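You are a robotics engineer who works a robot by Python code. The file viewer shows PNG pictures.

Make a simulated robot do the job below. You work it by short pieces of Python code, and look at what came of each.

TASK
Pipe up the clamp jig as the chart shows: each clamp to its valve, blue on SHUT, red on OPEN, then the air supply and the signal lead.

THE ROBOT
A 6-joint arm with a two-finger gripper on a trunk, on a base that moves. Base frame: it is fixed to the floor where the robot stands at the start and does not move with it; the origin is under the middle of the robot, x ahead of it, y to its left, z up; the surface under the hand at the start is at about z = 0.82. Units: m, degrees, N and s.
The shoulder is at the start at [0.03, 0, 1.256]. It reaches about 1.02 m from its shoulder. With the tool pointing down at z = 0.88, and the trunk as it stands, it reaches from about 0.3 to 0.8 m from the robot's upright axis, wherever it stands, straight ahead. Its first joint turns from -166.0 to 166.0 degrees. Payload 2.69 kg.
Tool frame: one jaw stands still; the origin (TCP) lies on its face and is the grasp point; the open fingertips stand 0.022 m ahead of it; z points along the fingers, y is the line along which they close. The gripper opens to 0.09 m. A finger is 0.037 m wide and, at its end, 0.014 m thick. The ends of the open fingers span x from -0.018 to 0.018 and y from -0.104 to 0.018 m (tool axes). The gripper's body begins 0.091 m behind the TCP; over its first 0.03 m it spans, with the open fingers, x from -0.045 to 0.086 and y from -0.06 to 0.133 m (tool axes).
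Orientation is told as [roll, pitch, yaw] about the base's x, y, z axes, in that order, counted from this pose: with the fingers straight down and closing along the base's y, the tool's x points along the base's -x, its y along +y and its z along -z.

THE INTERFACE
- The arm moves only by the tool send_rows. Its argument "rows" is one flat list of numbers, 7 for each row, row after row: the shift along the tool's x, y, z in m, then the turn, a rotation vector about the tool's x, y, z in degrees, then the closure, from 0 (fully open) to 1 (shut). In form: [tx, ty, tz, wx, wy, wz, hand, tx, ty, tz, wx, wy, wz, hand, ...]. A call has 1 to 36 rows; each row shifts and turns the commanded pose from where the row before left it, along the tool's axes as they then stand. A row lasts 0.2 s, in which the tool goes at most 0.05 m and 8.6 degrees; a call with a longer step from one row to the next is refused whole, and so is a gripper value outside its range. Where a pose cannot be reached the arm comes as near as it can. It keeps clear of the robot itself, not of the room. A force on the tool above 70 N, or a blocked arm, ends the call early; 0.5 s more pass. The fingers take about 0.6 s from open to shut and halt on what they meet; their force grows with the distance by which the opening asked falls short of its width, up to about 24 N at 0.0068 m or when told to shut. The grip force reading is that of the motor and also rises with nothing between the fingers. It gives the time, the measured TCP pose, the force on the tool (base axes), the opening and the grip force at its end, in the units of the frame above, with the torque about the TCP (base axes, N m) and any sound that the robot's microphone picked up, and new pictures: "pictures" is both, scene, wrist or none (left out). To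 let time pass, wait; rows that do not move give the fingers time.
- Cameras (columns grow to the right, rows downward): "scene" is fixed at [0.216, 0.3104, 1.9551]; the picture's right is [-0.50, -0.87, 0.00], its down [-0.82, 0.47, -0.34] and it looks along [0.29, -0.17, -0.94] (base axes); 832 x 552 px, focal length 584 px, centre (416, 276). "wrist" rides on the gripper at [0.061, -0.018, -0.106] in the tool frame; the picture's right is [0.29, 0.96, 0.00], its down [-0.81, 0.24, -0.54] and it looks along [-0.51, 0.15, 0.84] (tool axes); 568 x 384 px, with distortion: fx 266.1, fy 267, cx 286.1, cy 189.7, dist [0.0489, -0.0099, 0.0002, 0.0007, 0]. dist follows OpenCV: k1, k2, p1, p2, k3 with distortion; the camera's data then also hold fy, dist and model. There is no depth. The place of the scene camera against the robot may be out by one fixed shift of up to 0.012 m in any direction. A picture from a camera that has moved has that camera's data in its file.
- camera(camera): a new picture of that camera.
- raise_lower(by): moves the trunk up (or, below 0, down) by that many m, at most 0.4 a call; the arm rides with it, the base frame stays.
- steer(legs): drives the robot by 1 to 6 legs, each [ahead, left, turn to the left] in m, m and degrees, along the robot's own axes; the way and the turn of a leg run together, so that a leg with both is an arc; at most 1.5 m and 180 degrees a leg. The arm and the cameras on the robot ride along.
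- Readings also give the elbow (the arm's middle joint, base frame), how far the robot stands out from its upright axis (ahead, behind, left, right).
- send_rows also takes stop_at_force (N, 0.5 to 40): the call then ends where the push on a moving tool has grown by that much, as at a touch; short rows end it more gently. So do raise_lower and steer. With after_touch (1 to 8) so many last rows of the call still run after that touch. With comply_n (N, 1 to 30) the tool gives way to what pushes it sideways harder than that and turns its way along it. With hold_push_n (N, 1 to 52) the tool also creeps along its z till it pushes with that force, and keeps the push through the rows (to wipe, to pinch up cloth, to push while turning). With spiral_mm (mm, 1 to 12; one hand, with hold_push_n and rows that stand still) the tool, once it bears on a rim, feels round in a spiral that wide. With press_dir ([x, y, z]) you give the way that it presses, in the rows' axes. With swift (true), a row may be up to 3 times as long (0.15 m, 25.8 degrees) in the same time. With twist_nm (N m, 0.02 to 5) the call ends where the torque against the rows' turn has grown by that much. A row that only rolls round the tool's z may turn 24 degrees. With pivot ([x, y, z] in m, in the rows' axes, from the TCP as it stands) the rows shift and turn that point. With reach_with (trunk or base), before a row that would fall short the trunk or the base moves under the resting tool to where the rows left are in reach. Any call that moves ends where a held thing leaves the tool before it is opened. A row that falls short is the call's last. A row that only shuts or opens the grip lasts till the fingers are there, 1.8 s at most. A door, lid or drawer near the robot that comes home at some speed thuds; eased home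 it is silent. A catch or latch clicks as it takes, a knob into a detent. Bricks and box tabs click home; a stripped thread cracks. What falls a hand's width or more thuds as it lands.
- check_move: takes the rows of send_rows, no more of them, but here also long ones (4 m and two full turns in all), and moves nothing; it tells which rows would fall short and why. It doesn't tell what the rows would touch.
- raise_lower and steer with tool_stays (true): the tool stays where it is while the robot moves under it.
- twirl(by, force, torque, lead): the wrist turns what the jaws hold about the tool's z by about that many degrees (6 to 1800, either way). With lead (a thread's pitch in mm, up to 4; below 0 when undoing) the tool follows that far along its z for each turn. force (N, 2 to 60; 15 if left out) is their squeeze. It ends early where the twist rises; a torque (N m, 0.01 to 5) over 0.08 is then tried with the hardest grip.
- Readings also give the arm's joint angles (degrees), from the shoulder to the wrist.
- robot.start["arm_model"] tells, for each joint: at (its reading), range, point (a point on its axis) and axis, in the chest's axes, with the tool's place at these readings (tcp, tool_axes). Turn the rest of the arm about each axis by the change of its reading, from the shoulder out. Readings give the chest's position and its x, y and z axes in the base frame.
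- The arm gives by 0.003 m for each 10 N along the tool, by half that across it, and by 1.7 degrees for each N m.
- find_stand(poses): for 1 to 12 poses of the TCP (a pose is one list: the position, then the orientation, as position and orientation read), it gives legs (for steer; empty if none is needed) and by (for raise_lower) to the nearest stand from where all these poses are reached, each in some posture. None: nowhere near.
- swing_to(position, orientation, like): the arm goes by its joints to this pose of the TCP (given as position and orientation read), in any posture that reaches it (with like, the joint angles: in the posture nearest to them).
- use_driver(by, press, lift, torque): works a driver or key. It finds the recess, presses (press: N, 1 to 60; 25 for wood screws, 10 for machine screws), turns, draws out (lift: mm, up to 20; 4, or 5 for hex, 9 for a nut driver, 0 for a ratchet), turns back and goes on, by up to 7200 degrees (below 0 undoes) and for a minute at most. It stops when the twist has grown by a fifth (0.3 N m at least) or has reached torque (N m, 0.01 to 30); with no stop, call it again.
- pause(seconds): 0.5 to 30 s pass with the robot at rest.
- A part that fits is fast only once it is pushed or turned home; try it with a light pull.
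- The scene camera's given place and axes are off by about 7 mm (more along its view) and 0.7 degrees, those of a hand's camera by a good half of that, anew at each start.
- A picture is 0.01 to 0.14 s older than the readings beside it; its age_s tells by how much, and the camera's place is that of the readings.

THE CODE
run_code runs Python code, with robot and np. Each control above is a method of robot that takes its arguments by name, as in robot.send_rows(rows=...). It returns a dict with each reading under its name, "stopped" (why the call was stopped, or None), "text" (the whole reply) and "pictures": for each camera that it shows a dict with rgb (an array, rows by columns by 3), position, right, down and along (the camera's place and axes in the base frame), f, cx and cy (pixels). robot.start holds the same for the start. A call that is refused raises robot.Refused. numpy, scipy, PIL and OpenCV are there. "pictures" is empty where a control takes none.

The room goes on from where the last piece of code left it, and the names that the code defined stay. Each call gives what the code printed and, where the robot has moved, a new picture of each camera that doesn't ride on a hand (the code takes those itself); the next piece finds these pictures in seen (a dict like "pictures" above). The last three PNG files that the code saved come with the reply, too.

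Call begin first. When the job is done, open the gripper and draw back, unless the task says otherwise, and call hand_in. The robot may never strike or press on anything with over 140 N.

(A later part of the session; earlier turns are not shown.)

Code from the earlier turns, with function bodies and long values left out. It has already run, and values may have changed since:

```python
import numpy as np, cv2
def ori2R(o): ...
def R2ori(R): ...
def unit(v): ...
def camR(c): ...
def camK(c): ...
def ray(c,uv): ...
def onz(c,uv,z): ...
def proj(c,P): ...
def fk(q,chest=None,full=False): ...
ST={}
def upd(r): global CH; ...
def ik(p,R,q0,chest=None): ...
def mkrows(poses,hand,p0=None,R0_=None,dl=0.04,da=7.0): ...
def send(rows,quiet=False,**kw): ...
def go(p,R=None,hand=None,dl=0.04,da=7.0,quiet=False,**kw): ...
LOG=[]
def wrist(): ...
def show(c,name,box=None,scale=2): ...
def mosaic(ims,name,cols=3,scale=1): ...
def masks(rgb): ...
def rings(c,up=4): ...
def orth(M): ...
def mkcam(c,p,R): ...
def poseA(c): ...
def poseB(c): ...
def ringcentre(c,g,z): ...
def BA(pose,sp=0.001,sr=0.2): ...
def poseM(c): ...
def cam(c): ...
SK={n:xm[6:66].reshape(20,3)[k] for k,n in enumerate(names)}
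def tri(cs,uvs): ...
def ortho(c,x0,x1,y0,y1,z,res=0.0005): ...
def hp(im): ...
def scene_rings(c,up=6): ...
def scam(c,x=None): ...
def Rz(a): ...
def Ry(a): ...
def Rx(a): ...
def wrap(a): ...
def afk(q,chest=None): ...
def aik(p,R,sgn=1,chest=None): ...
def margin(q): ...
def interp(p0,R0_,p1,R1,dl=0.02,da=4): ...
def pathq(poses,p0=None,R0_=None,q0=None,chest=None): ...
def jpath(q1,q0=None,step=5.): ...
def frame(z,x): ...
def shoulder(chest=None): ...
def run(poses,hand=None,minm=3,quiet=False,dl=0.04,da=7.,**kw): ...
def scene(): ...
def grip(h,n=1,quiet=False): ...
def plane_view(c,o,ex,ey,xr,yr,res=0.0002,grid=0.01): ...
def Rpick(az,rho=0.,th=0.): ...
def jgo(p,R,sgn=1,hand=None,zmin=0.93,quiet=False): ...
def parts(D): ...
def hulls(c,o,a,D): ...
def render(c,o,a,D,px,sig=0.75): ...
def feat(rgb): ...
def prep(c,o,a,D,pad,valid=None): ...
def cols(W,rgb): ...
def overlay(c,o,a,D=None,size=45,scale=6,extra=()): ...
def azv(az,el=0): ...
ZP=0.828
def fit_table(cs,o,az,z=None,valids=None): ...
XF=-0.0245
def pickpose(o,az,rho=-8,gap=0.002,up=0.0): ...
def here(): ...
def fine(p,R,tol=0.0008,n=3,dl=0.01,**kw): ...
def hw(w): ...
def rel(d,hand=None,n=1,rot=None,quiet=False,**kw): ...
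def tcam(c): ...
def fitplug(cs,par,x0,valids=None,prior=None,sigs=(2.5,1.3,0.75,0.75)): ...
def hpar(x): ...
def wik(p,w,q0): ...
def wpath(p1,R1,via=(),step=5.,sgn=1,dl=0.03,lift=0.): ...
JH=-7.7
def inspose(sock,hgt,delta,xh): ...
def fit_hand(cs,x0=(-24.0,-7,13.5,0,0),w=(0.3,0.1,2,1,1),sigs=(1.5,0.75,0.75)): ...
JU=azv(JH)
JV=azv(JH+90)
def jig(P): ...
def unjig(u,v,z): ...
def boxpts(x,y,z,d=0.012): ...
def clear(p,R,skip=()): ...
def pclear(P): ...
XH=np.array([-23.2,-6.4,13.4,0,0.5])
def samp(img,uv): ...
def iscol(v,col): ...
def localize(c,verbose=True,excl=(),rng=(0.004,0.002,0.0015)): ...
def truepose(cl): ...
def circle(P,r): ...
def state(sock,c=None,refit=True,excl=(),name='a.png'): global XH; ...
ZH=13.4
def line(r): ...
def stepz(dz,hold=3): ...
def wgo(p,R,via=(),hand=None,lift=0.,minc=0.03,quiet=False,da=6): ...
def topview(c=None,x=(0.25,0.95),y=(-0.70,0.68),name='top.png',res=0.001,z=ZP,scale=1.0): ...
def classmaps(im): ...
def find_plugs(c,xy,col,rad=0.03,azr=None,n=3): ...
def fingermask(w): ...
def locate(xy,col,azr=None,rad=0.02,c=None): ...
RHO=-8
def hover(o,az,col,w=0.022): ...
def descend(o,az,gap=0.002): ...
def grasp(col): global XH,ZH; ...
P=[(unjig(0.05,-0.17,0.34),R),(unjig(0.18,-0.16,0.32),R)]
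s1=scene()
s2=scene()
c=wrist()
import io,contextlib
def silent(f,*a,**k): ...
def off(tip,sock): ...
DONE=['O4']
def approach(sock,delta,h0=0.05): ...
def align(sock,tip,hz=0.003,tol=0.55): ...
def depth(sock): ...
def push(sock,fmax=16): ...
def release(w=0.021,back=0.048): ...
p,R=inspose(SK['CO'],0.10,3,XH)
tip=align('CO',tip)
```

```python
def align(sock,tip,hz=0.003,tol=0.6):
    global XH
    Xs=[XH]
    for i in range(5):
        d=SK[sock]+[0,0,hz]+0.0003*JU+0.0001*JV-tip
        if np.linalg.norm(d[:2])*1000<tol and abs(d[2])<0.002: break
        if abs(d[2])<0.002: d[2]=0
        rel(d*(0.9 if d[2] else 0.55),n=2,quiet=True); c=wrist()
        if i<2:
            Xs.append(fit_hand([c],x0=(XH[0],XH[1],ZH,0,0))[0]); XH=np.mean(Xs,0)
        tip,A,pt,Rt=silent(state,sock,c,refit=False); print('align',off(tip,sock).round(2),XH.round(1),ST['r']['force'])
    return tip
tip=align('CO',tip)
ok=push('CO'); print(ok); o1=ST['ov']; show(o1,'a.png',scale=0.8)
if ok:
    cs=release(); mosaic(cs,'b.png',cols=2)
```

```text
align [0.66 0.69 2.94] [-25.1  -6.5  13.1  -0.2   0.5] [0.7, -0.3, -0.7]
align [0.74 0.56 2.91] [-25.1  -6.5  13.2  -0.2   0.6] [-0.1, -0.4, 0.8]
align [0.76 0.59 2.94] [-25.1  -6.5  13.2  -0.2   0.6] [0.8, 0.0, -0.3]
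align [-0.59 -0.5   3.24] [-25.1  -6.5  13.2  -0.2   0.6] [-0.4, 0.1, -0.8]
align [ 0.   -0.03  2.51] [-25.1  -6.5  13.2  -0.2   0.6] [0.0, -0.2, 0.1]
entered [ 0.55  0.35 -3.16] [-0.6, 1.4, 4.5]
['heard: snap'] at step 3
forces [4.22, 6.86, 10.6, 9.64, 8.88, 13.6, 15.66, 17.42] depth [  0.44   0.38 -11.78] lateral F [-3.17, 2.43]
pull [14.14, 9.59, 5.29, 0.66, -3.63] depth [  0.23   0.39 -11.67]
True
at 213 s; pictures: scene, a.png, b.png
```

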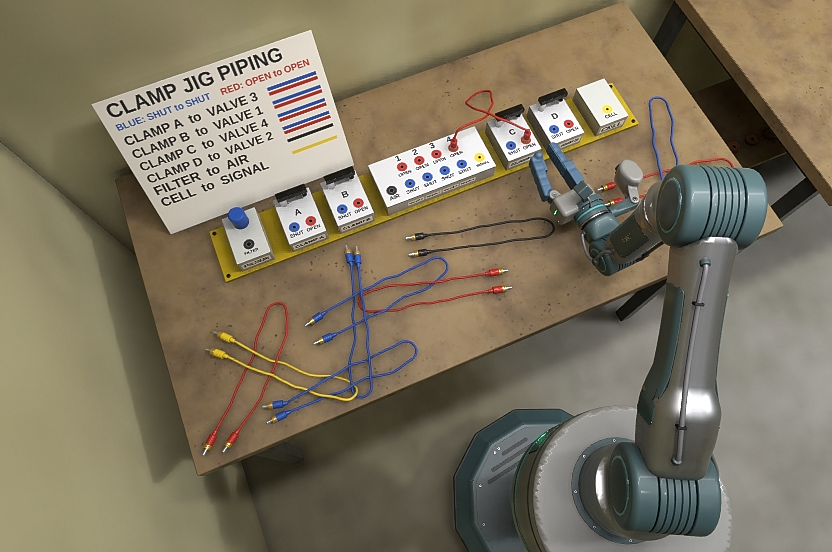

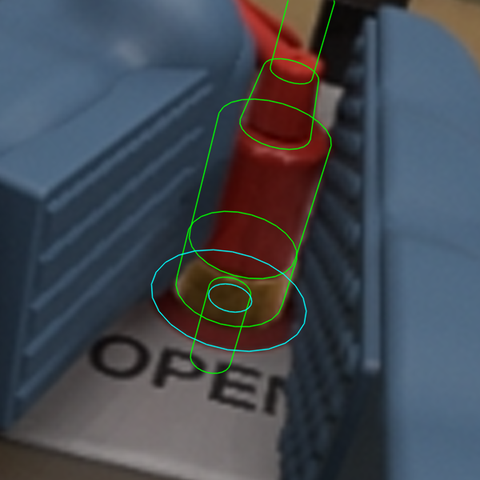

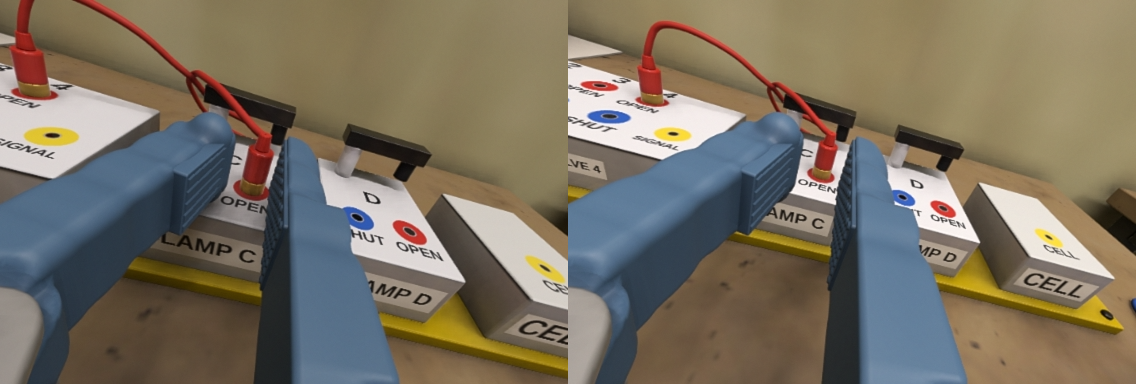

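```python
DONE.append('CO')
rel([-0.01,0,0.11],n=5,quiet=True)
wgo([0.50,-0.02,0.97],Rpick(-110),via=[[0.56,-0.2,1.06]],hand=hw(0.04))
c=wrist(); print(find_plugs(cam(c),(0.465,-0.06),'r',0.05))
run([(np.array([0.55,0.17,0.95]),Rpick(-110,0,-20))],quiet=True); c2=wrist()
mosaic([c,c2],'a.png',cols=2,scale=1.5)
```

```text
t 222.0 p [0.4997, -0.0213, 0.9683] F [-0.1, 0.2, 0.2] T [-0.03, -0.02, 0.0] w 0.0399 []
[(array([ 0.4527, -0.052 ,  0.828 ]), -114.0, 1.62), (array([ 0.487, -0.066,  0.828]), -114.0, 1.6), (array([ 0.4989, -0.0681,  0.828 ]), -78.0, 0.99)]
at 224 s; pictures: scene, a.png
```

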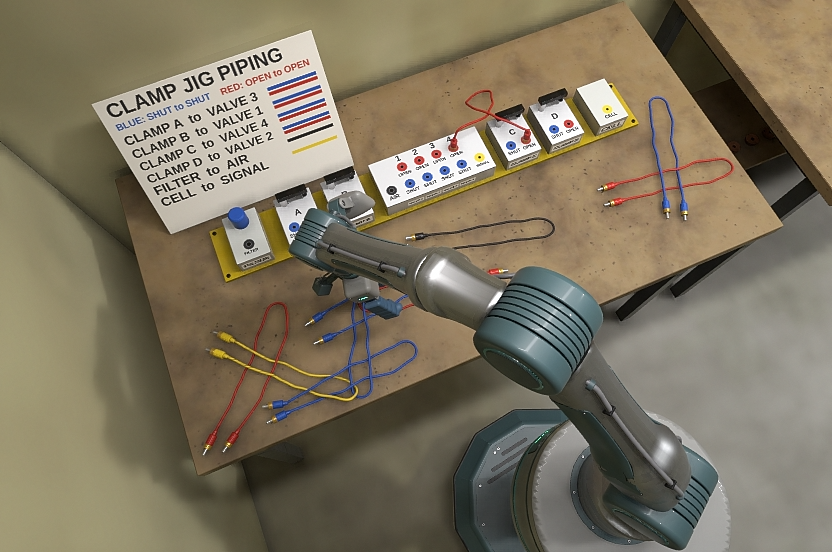

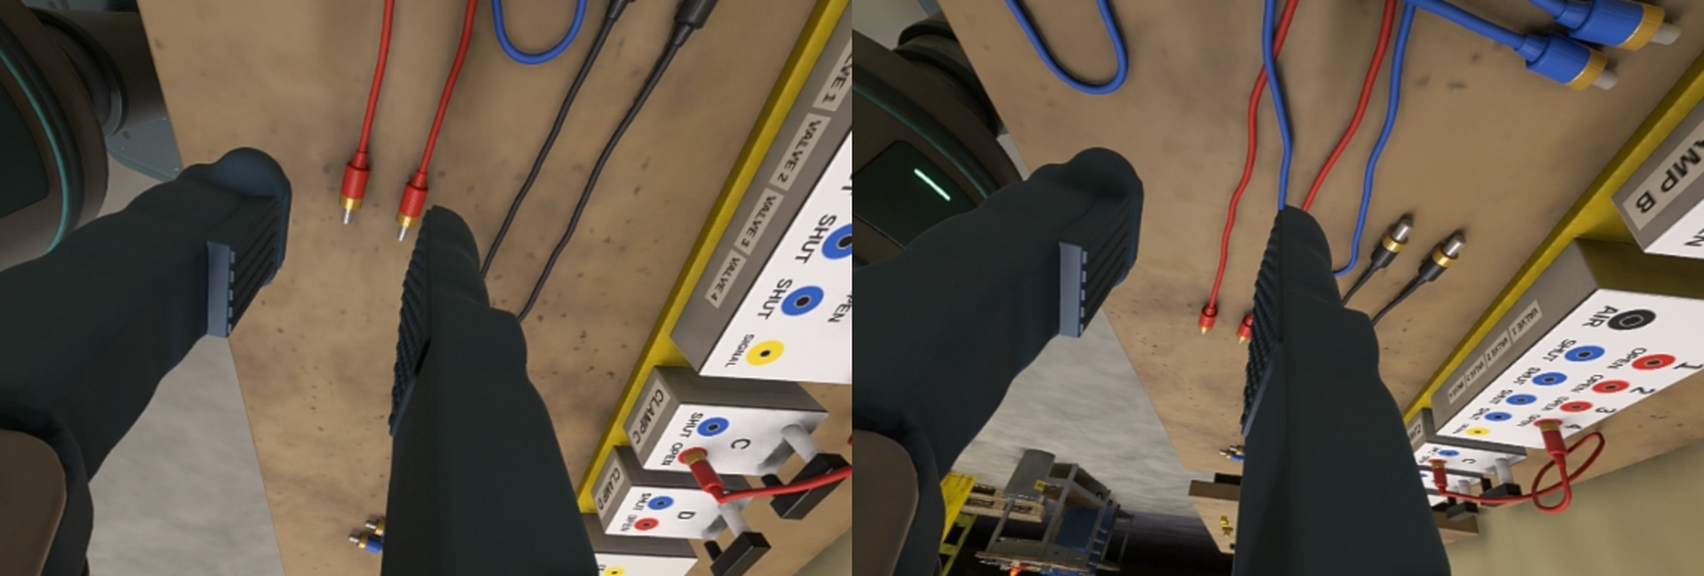

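```python
def nudge(o,az,col,dist=0.022):
    o,az=hover(o,az,col,w=0.024); e=descend(o,az)
    right=np.cross(azv(az),[0,0,1])
    rel([0,0,0.002],quiet=True); rel(right*dist,n=4,quiet=True); rel(-right*0.003,quiet=True); rel([0,0,0.035],n=3,quiet=True)
def pick(o,az,col,w=0.022,gap=0.002):
    o,az=hover(np.array([o[0],o[1],ZP]),az,col,w); o1=ST['ov']; e=descend(o,az,gap)
    if abs(e)>0.002: show(wrist(),'a.png'); raise RuntimeError('touched early')
    grasp(col); mosaic([o1,ST['ov']],'a.png',cols=2,scale=0.6)
nudge(np.array([0.4527,-0.052,ZP]),-114,'r')
pick([0.487,-0.066],-114,'r')
```

```text
plug [ 0.4529 -0.0515  0.828 ] -111.4 score 1.62 cost 0.24
err before descent [ -0.3   0.7 -14.9]
t 232.2 p [0.4706, -0.0304, 0.8428] F [1.5, -0.4, 0.2] T [0.04, 0.03, -0.01] w 0.0241 ["stopped in row 11: the force on the tool changed by as much as was asked; the commanded pose now lies on the row's line, as far along as the tool got"]
touch height mm 0.5
plug [ 0.4885 -0.0662  0.828 ] -111.4 score 1.61 cost 0.29
err before descent [ -1.9  -0.1 -15.8]
t 243.3 p [0.5036, -0.0454, 0.842] F [-0.1, -1.2, 1.8] T [-0.02, -0.01, 0.0] w 0.0217 ["stopped in row 13: the force on the tool changed by as much as was asked; the commanded pose now lies on the row's line, as far along as the tool got"]
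touch height mm -0.3
t 244.9 p [0.5031, -0.0457, 0.8437] F [-0.3, -1.1, 0.7] T [-0.02, 0.05, -0.03] w 0.0109 ['mean force: [0.03, 0.05, 0.11]']
hand [-23.74  -6.59  13.38  -0.47   1.23] 0.58 w 0.0109
at 247 s; pictures: scene, a.png
```

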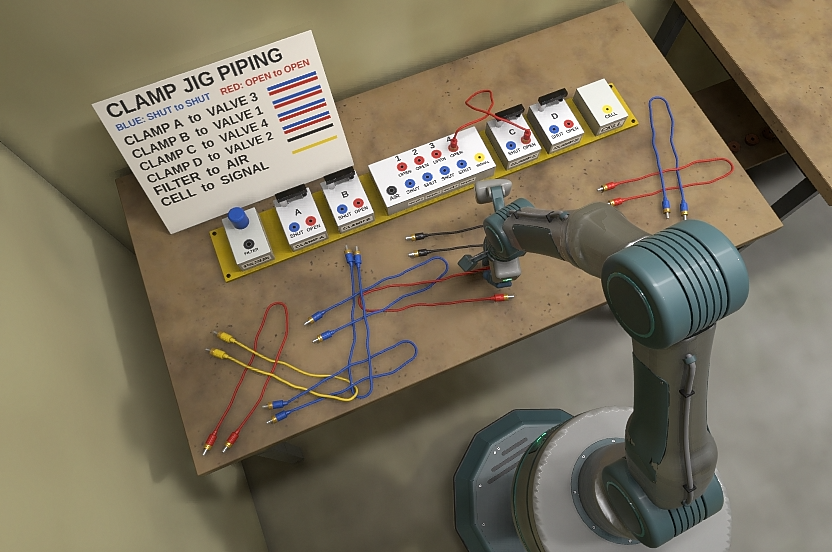

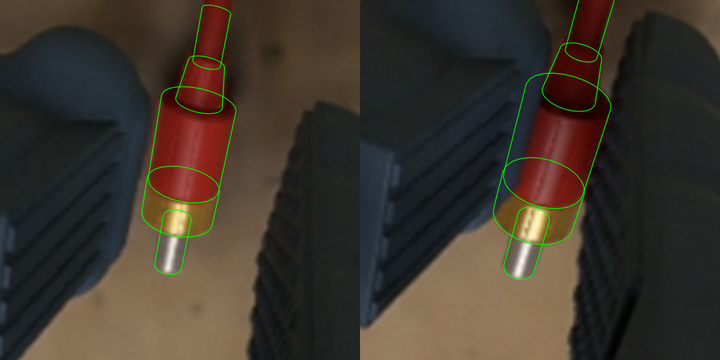

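```python
def crop(s,box=(180,120,620,480)): return s['rgb'][box[1]:box[3],box[0]:box[2]]
R=ST['R']; ss=[]
for p in ([0.52,-0.12,0.98],[0.54,-0.16,1.08],[0.55,-0.18,1.18]):
    run([(np.array(p),R)],dl=0.012); ss.append(crop(scene()))
mosaic(ss,'a.png',scale=1.3)
```

```text
t 249.8 p [0.5202, -0.1213, 0.9795] F [0.1, 0.3, -0.2] T [0.02, -0.04, -0.04] w 0.0109 []
t 252.9 p [0.5411, -0.1614, 1.0802] F [0.0, 0.6, 0.0] T [-0.02, -0.01, 0.0] w 0.0109 []
t 255.7 p [0.548, -0.1822, 1.1809] F [-0.4, 0.0, -0.5] T [-0.03, -0.02, 0.02] w 0.0109 []
at 256 s; pictures: scene, a.png
```

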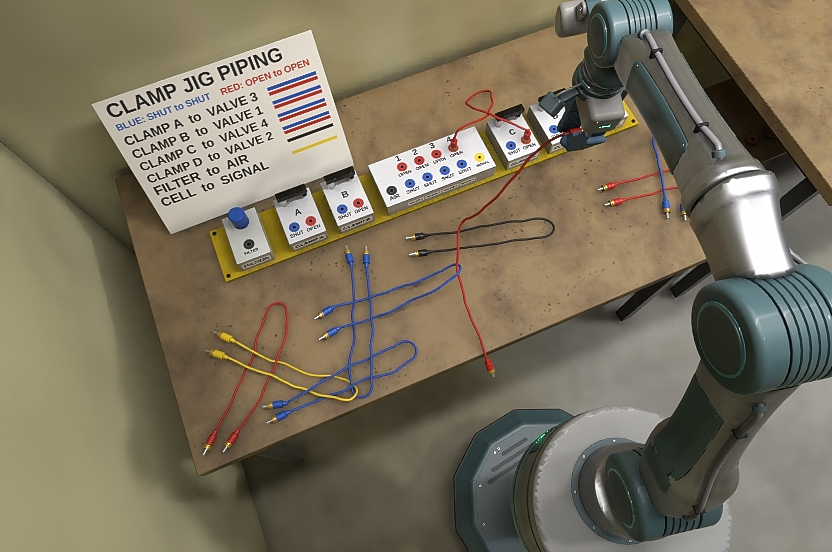

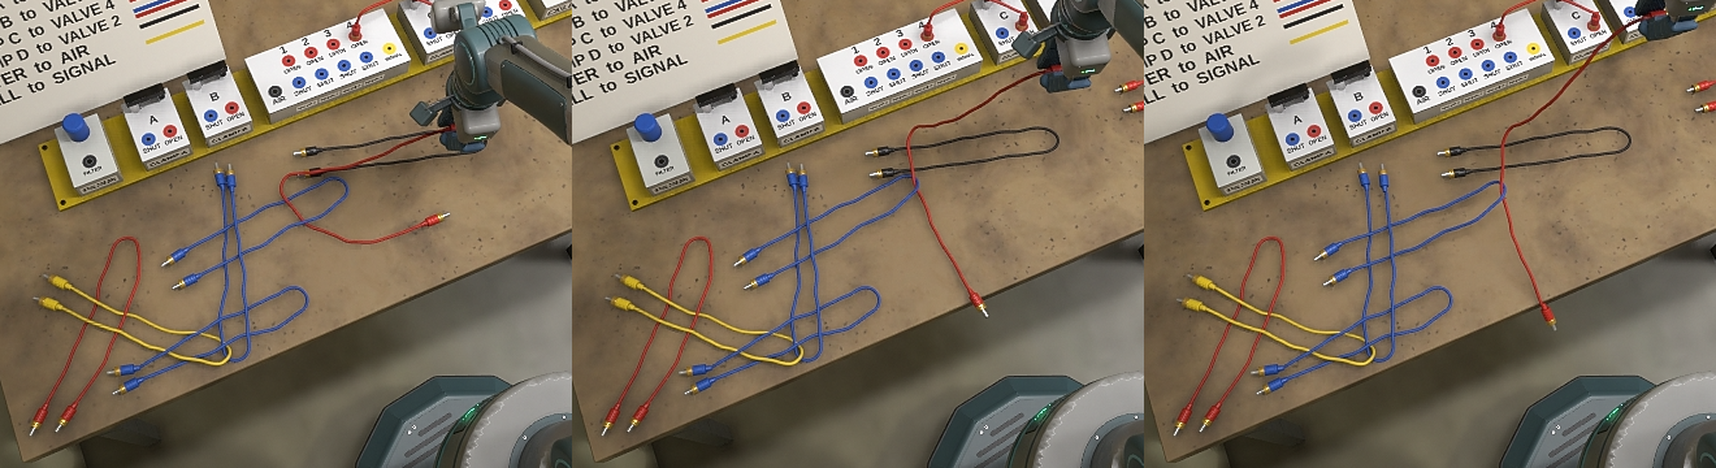

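```python
Rl=frame(azv(-35),[0,0,1]); ss=[]
run([(np.array([0.60,-0.05,1.24]),R)],dl=0.012); ss.append(crop(scene()))
wgo([0.64,0.0,1.32],Rl); ss.append(crop(scene()))
run([(np.array([0.64,0.0,1.42]),Rl)],dl=0.01); ss.append(crop(scene()))
mosaic(ss,'a.png',scale=1.3); print(ST['q'])
```

```text
t 260.7 p [0.5995, -0.0471, 1.2392] F [0.7, 1.0, -0.3] T [-0.02, -0.02, 0.02] w 0.0109 []
t 277.1 p [0.6415, 0.0014, 1.3193] F [0.8, 0.8, 0.0] T [0.01, -0.02, -0.01] w 0.0109 []
t 280.5 p [0.6405, -0.0017, 1.4222] F [0.0, 0.0, -0.7] T [0.01, -0.01, -0.04] w 0.0109 []
[-18.2   2.9   0.   98.6 -98.2  54.4 -75.9]
at 281 s; pictures: scene, a.png
```

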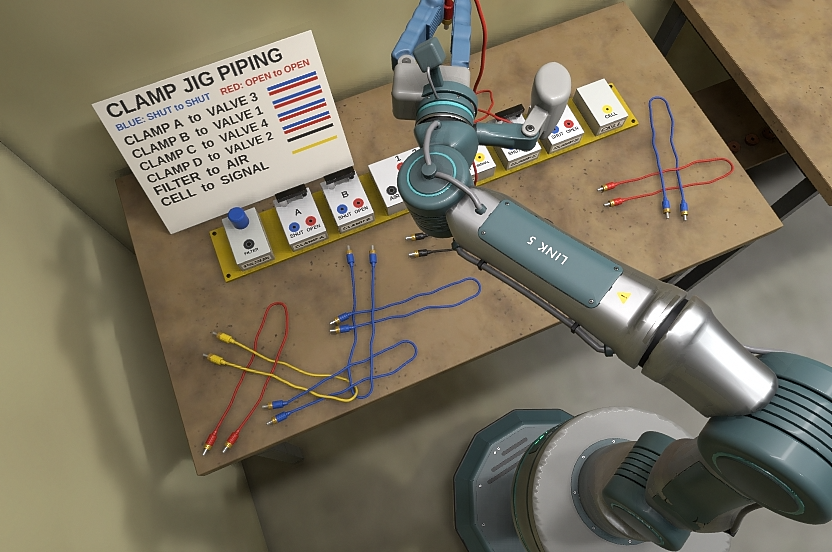

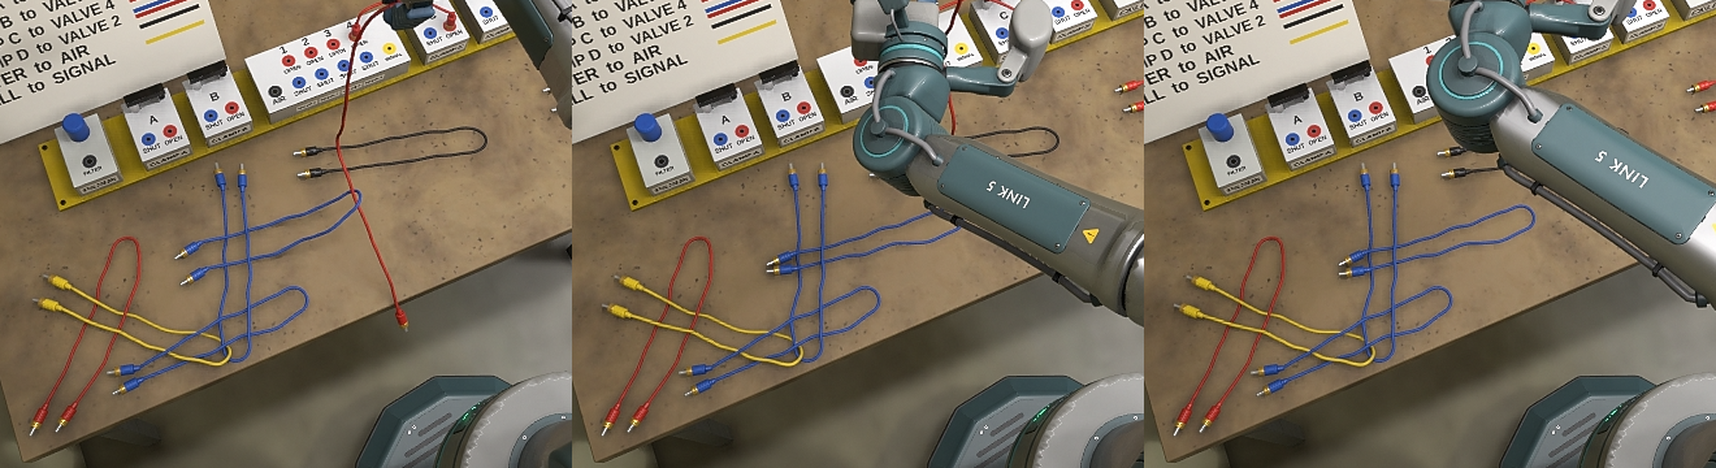

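```python
Rl=frame(azv(-42),[0,0,1])
P=[(np.array([0.53,-0.15,1.45]),Rl),(np.array([0.53,-0.15,1.36]),Rl)]
print(pathq(P)[1]); run(P,dl=0.015); ss=[crop(scene(),(330,60,770,420))]
p,R=inspose(SK['O3'],0.09,-16,XH)
P=[(np.array([0.58,-0.13,1.22]),Rl),(p+[-0.04,0,0.06],R)]
print(pathq(P)[1]); run(P,dl=0.015); ss.append(crop(scene(),(330,60,770,420)))
show(wrist(),'a.png',scale=1.3); mosaic(ss,'b.png',cols=2,scale=1.2)
```

```text
24.409330386901246
t 288.7 p [0.5312, -0.149, 1.3598] F [1.1, -0.4, -0.7] T [0.04, -0.02, 0.02] w 0.0109 []
13.05325009506339
t 295.3 p [0.7213, -0.0805, 1.0452] F [-0.4, 0.3, 0.0] T [0.03, -0.04, -0.04] w 0.0109 []
at 296 s; pictures: scene, a.png, b.png
```

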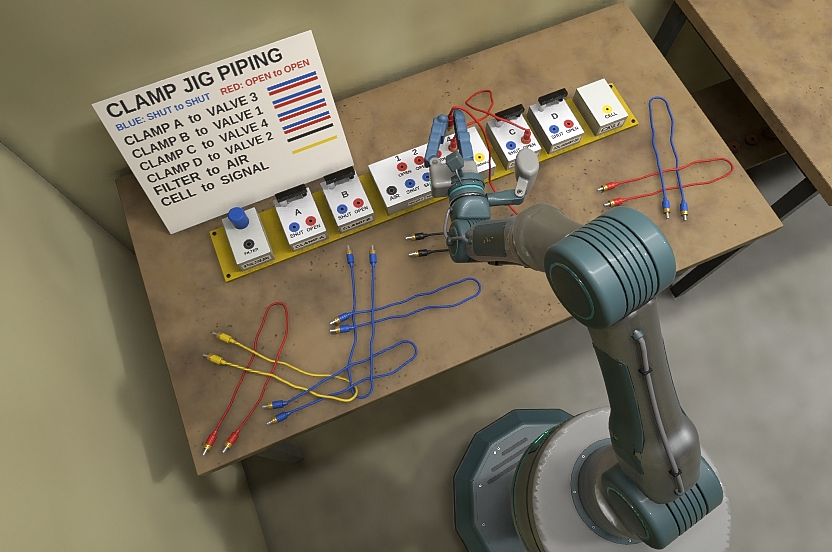

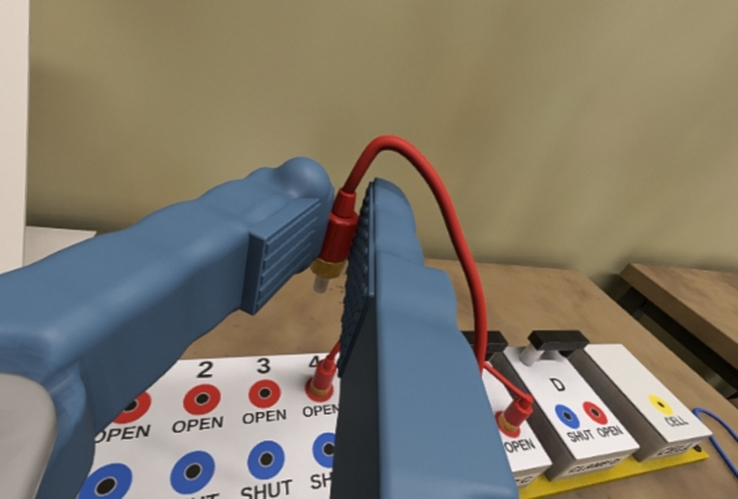

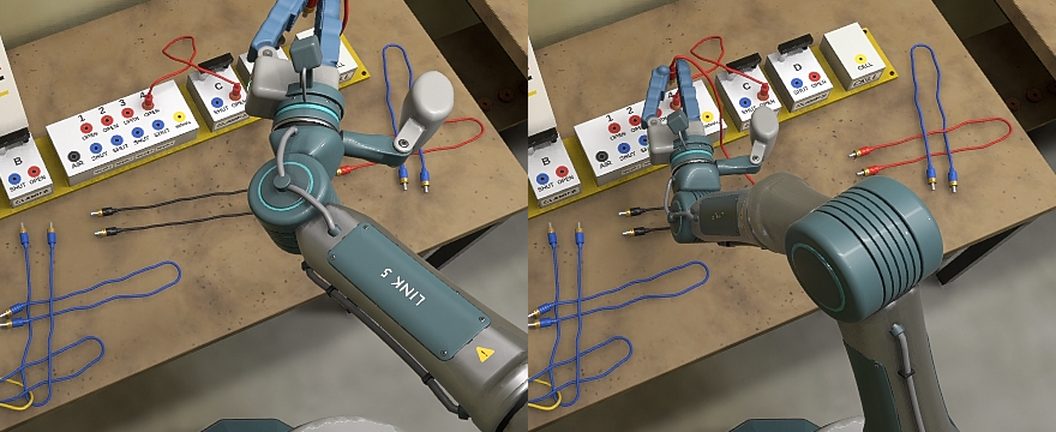

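```python
def align(sock,tip,hz=0.003,tol=0.7):
    global XH
    Xs=[XH]
    for i in range(6):
        d=SK[sock]+[0,0,hz]+0.0003*JU+0.0002*JV-tip
        if np.linalg.norm(d[:2])*1000<tol and abs(d[2])<0.002: break
        if abs(d[2])<0.002: d[2]=0
        rel(d*(0.9 if d[2] else 0.6),n=2,quiet=True); c=wrist()
        if i<2:
            Xs.append(fit_hand([c],x0=(XH[0],XH[1],ZH,0,0))[0]); XH=np.mean(Xs,0)
        tip,A,pt,Rt=silent(state,sock,c,refit=False); print('align',off(tip,sock).round(2),XH.round(1),ST['r']['force'])
    return tip
def insert(sock,delta,w=0.021,back=0.048,appr=True):
    tip=approach(sock,delta) if appr else silent(state,sock)[0]
    if np.linalg.norm(ST['r']['force'])>3: show(LOG[-1],'a.png'); raise RuntimeError('force on approach')
    tip=align(sock,tip); o1=ST['ov']
    if np.linalg.norm(off(tip,sock)[:2])>1.5 or np.linalg.norm(ST['r']['force'])>3: show(LOG[-1],'a.png'); raise RuntimeError('not aligned')
    ok=push(sock); print('SEATED' if ok else 'NOT SEATED'); mosaic([o1,ST['ov']],'a.png',cols=2,scale=0.6)
    if ok:
        DONE.append(sock); cs=release(w,back); mosaic(cs,'b.png',cols=2)
    else: show(LOG[-1],'b.png',scale=1.5)
    return ok
insert('O3',-16)
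```

```text
loc [ 0.02 -0.3   0.1   0.03 -0.01 -0.01  0.31] rms 0.32 {'S2': 48, 'S3': 24, 'O3': 39, 'SIG': 48, 'CS': 34, 'CO': 27, 'DS': 20}
hand [-23.86  -6.65  13.85  -1.08   0.63] 0.31
tip-sock (u,v,z) mm [-0.06  1.08  7.42] axis [-0.4 -0.2]
align [ 1.23 -0.37  4.15] [-23.9  -6.7  13.8  -1.1   0.4] [-0.9, 0.6, 0.3]
align [0.07 0.2  4.1 ] [-23.8  -6.7  13.8  -1.2   0.5] [-1.6, 0.2, -0.4]
entered [-0.05  0.16 -3.57] [0.3, 1.3, 3.2]
['heard: snap'] at step 5
forces [3.91, 5.08, 8.31, 10.41, 9.24, 9.56, 13.04, 14.48, 16.61] depth [  0.01   0.26 -12.51] lateral F [-0.93, 1.78]
pull [15.29, 10.05, 5.98, 1.69, -1.43, -5.84] depth [ -0.18   0.22 -12.49]
SEATED
at 321 s; pictures: scene, a.png, b.png
```

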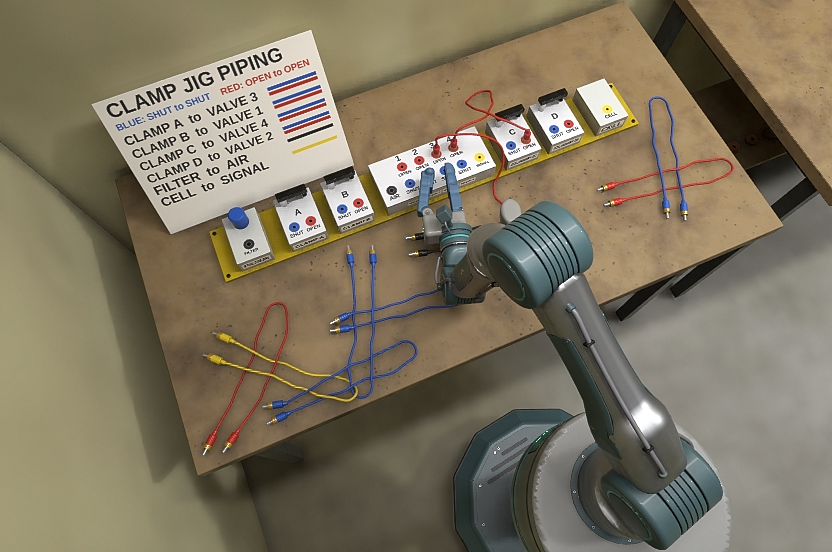

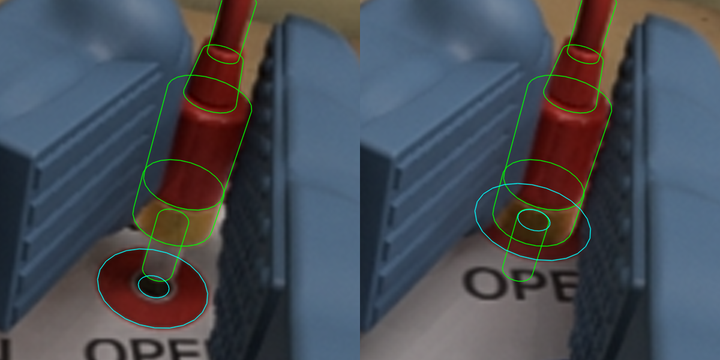

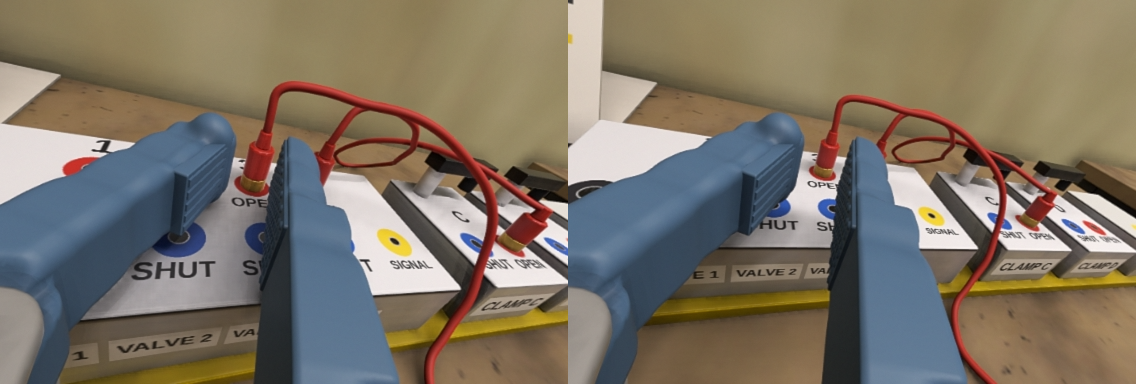

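```python
rel([-0.03,0.01,0.12],n=5,quiet=True)
wgo([0.48,-0.33,1.03],Rpick(-90),via=[[0.58,-0.15,1.08]],hand=hw(0.04))
s=scene(); topview(s,x=(0.28,0.9),y=(-0.5,0.3))
print(find_plugs(s,(0.5,-0.2),'r',0.15))
```

```text
t 336.5 p [0.4782, -0.3296, 1.0268] F [0.7, -0.9, -0.6] T [0.01, 0.01, -0.02] w 0.0395 []
[(array([ 0.3896, -0.1557,  0.828 ]), 78.0, 1.35), (array([ 0.496 , -0.3496,  0.828 ]), 84.0, 1.25), (array([ 0.3777, -0.1578,  0.828 ]), 120.0, 1.03)]
at 336 s; pictures: scene, top.png
```

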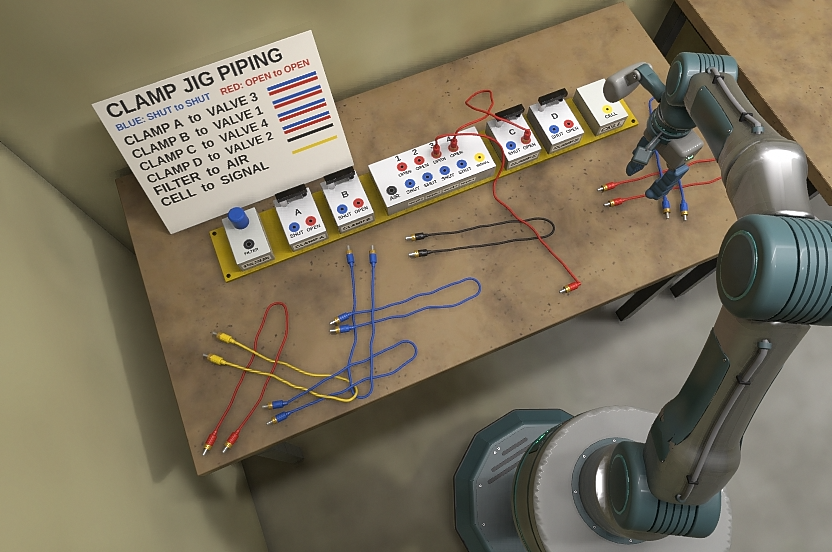

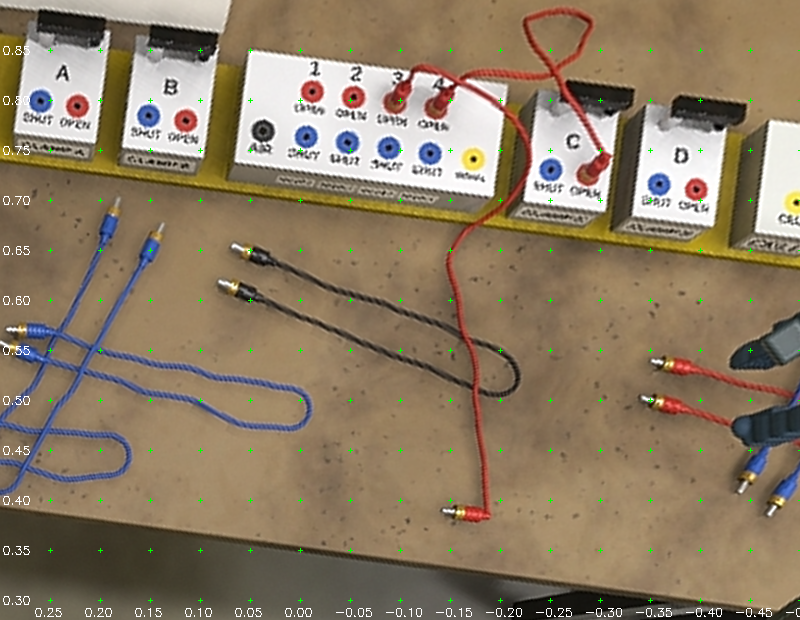

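```python
def reorient(o,az,col,newo,newaz,xf=-0.007,w=0.022,lift=0.012,via=()):
    global XF
    old=XF; XF=xf
    try:
        o,az=hover(np.array([o[0],o[1],ZP]),az,col,w); o1=ST['ov']; e=descend(o,az)
        if abs(e)>0.003: show(wrist(),'a.png'); raise RuntimeError('touched early')
        rel([0,0,0.0008],quiet=True); grip(1.0,2); rel([0,0,lift],n=3,quiet=True)
        no=np.array([newo[0],newo[1],ZP]); p,R=pickpose(no,newaz,RHO,gap=0,up=lift)
        run([pickpose(np.array([v[0],v[1],ZP]),v[2],RHO,gap=0,up=v[3]) for v in via]+[(p,R)],dl=0.012,da=5,quiet=True)
        rel([0,0,-lift-0.004],n=int((lift+0.004)/0.002),stop_at_force=3,quiet=True); rel([0,0,0.001],quiet=True)
        grip(hw(0.026),2,quiet=True); rel(np.cross([0,0,1],azv(newaz))*0.002,quiet=True); rel([0,0,0.04],n=4,quiet=True)
    finally: XF=old
    return locate(no,col,rad=0.035)
o,az=reorient([0.3896,-0.1557],80,'r',[0.385,-0.10],146); show(LOG[-1],'a.png',scale=1.3); print(ST['q'])
```

```text
plug [ 0.3877 -0.1526  0.828 ] 82.7 score 1.84 cost 0.09
err before descent [ -0.6  -1.5 -15.6]
t 349.0 p [0.3809, -0.1598, 0.8415] F [0.2, 0.2, 1.7] T [0.01, -0.01, 0.01] w 0.0216 ["stopped in row 12: the force on the tool changed by as much as was asked; the commanded pose now lies on the row's line, as far along as the tool got"]
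touch height mm -0.8
t 350.1 p [0.3798, -0.1598, 0.8435] F [-0.1, -0.4, 1.2] T [-0.01, -0.01, -0.01] w 0.0102 ['mean force: [0.16, -0.04, 0.33]']
t 356.7 p [0.3881, -0.1094, 0.8443] F [0.2, -0.7, 0.6] T [0.0, -0.02, -0.01] w 0.0102 ["stopped in row 7: the force on the tool changed by as much as was asked; the commanded pose now lies on the row's line, as far along as the tool got"]
plug [ 0.3843 -0.0997  0.828 ] 133.2 score 1.87 cost 0.2
[  12.2   18.5    0.   132.6  -14.6   32.8 -145.4]
at 360 s; pictures: scene, a.png
```

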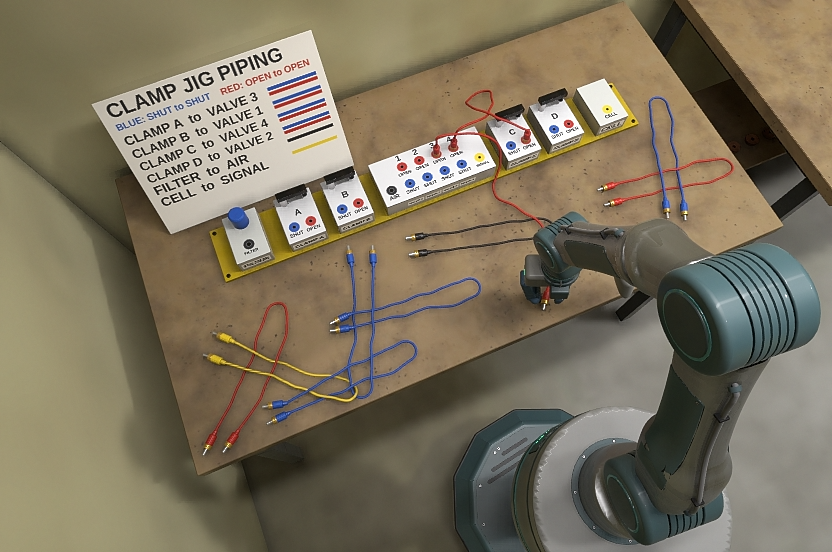

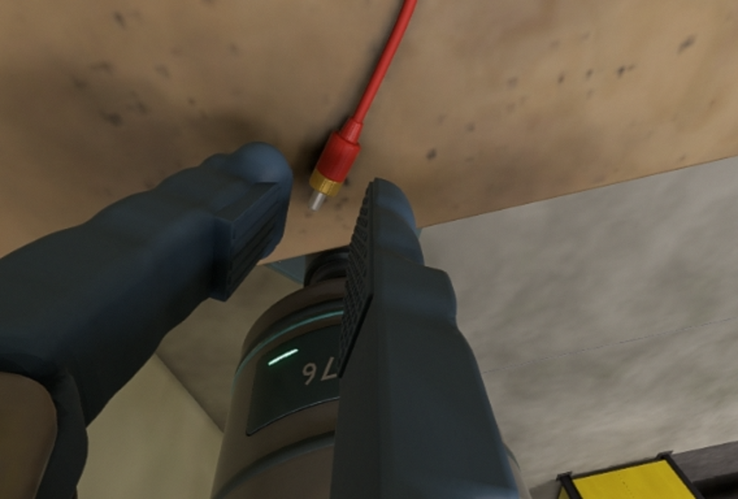

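```python
pick(o,az,'r')
run([(ST['p']+[0.05,0.0,0.10],ST['R'])],quiet=True)
Rl=frame(azv(JH-20),[0,0,1])
wgo(unjig(-0.06,0.02,0.36),Rl,via=[[0.56,-0.07,1.12]])
show(wrist(),'b.png',scale=1.2)
```

```text
plug [ 0.3854 -0.1     0.828 ] 133.2 score 1.78 cost 0.22
err before descent [ -0.   -0.  -17.4]
t 365.3 p [0.3969, -0.1237, 0.8425] F [-0.2, -0.1, 0.2] T [0.01, 0.02, 0.02] w 0.0218 ["stopped in row 14: the force on the tool changed by as much as was asked; the commanded pose now lies on the row's line, as far along as the tool got"]
touch height mm 0.2
t 366.8 p [0.3957, -0.1231, 0.8427] F [-0.1, -0.4, -0.3] T [0.01, -0.03, -0.02] w 0.0103 ['mean force: [0.17, 0.04, 0.12]']
hand [-26.29  -6.33  15.57  -0.15   1.29] 0.27 w 0.0103
t 375.1 p [0.6825, -0.006, 1.233] F [-0.3, 0.1, -0.7] T [0.03, 0.03, 0.0] w 0.0103 []
at 375 s; pictures: scene, a.png, b.png
```

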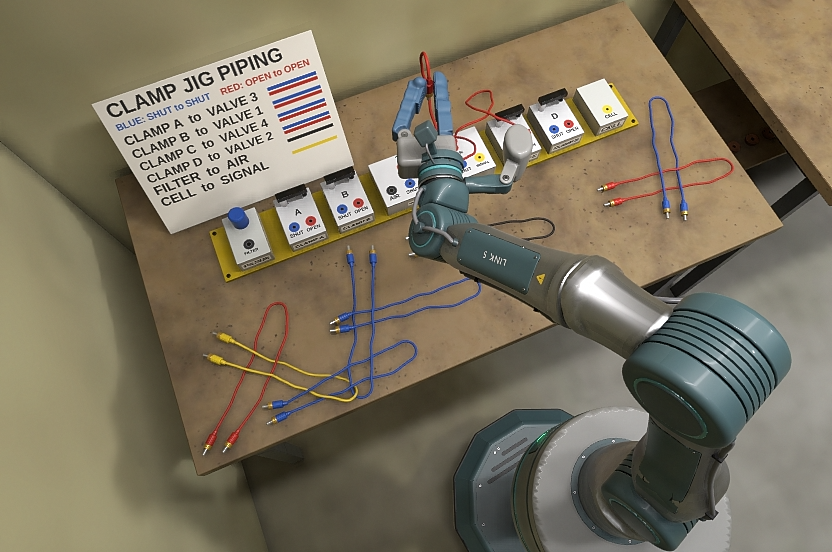

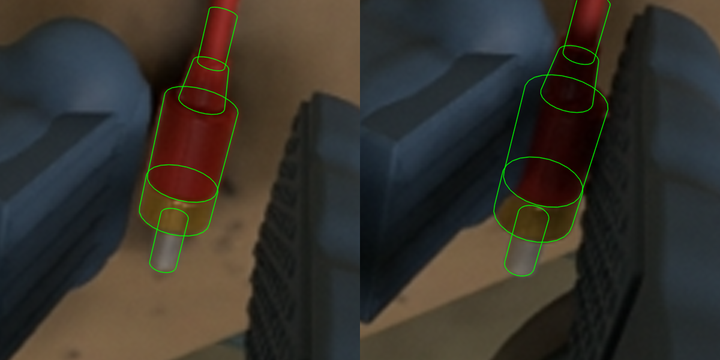

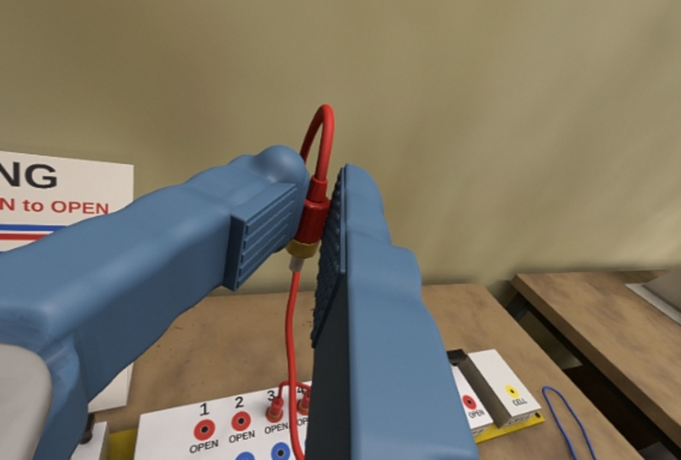

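```python
P=[(unjig(0.06,0.0,0.37),Rl),(unjig(0.17,-0.01,0.33),Rl)]
print(pathq(P)[1],pclear(P))
run(P,dl=0.015); s1=scene()
P=[(unjig(0.17,0.0,0.14),Rl)]; print(pclear(P))
run(P,dl=0.015); s2=scene()
P=[(unjig(0.04,0.07,0.14),Rl),(unjig(0.0,0.15,0.13),Rl)]; print(pclear(P))
run(P,dl=0.015); s3=scene()
mosaic([s['rgb'][0:260,250:600] for s in (s1,s2,s3)],'b.png',cols=3,scale=1.5)
```

```text
34.49287606236312 (np.float64(0.0381), ('fing', 3))
t 378.9 p [0.9022, -0.0664, 1.201] F [0.6, -0.2, -0.6] T [0.03, 0.05, 0.04] w 0.0103 []
(np.float64(0.0281), ('fing', 3))
t 382.4 p [0.9052, -0.0555, 1.0117] F [0.2, -0.1, -0.6] T [0.0, 0.02, -0.01] w 0.0103 []
(np.float64(0.031), ('fing', 3))
t 386.4 p [0.7565, 0.1158, 1.0004] F [-0.8, 0.1, -0.4] T [0.03, 0.01, 0.01] w 0.0103 []
at 386 s; pictures: scene, b.png
```

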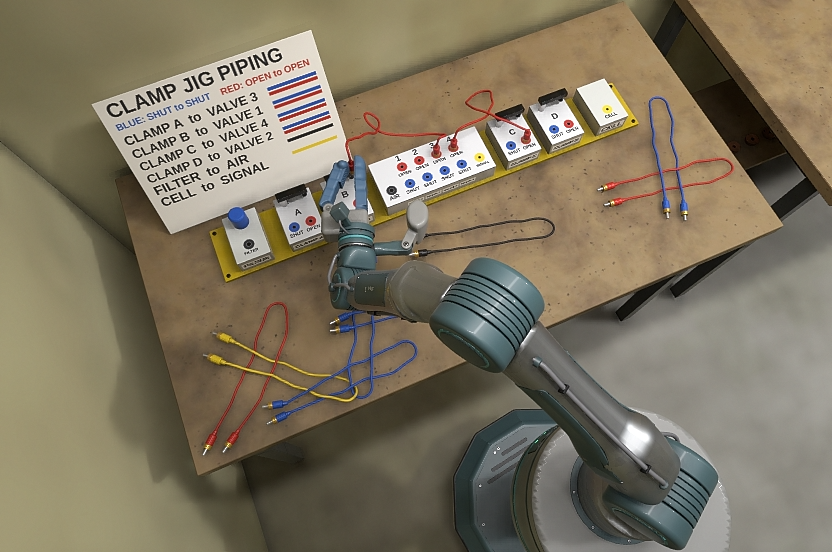

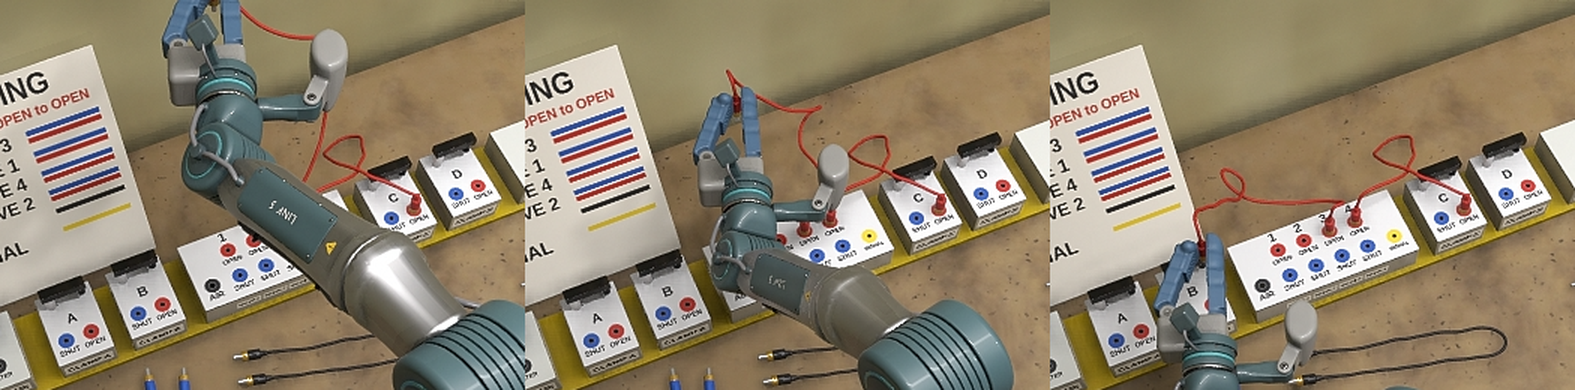

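```python
p,R=inspose(SK['AO'],0.07,-3,XH); P=[(p,R)]; print(pathq(P)[1],pclear(P))
run(P,dl=0.01); c=wrist(); show(c,'a.png',scale=1.3)
```

```text
27.810694604071784 (np.float64(0.0478), ('fing', 1))
t 389.2 p [0.7563, 0.2227, 0.9697] F [1.1, -0.1, -0.1] T [0.01, 0.06, -0.04] w 0.0103 []
at 390 s; pictures: scene, a.png
```

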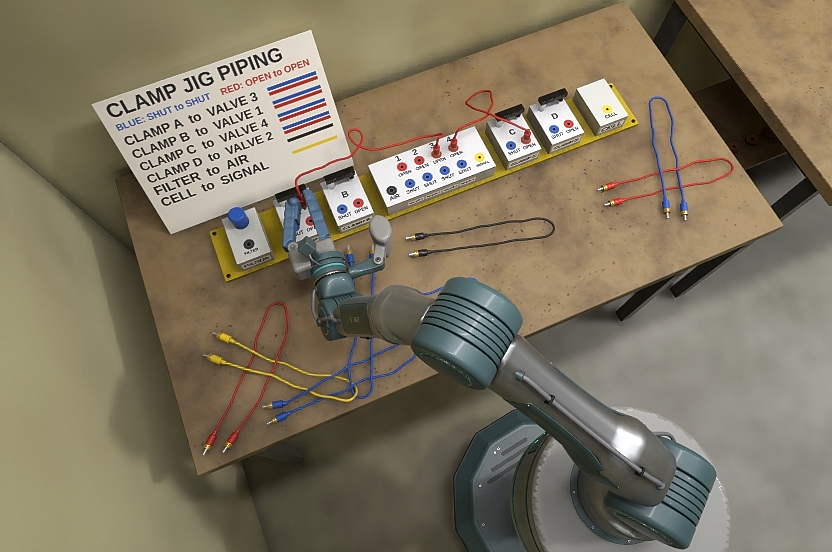

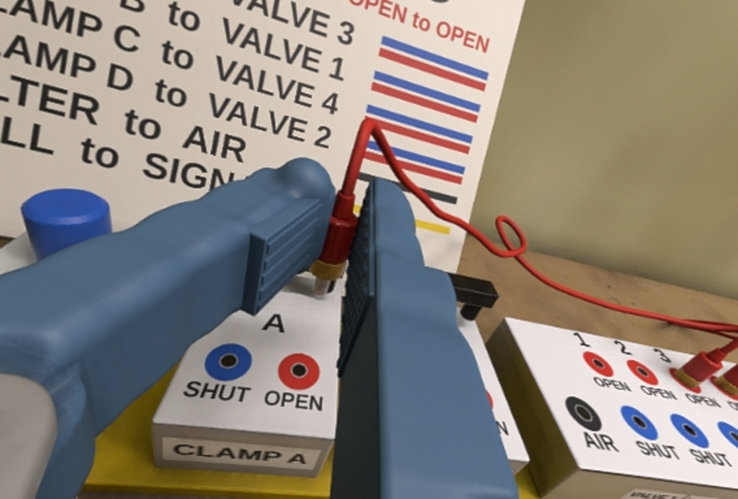

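```python
insert('AO',-3)
```

```text
loc [ 0.28 -0.18 -0.78 -0.03  0.07  0.03  0.14] rms 0.16 {'AO': 38, 'BS': 18, 'BO': 48, 'AIR': 48, 'S1': 48, 'O1': 48, 'O2': 48, 'O3': 19}
hand [-26.58  -6.3   15.71  -1.39  -1.73] 0.44
tip-sock (u,v,z) mm [-0.67  0.57  6.46] axis [-1.9  1. ]
align [-0.24 -0.33  3.22] [-26.3  -6.4  15.5  -1.3  -1.1] [0.0, 0.2, -0.5]
align [ 0.31 -0.19  3.7 ] [-26.2  -6.4  15.4  -1.3  -0.9] [0.4, -1.4, -0.5]
entered [ 0.79  0.17 -3.35] [2.2, 0.1, 1.3]
['heard: snap'] at step 5
forces [4.22, 4.58, 7.03, 8.84, 11.4, 9.05, 10.1, 13.36, 16.62] depth [  1.02   0.22 -13.52] lateral F [-1.79, -1.96]
pull [13.46, 10.05, 5.99, 2.08, -0.97, -3.19] depth [  0.77   0.1  -13.52]
SEATED
at 427 s; pictures: scene, a.png, b.png
```

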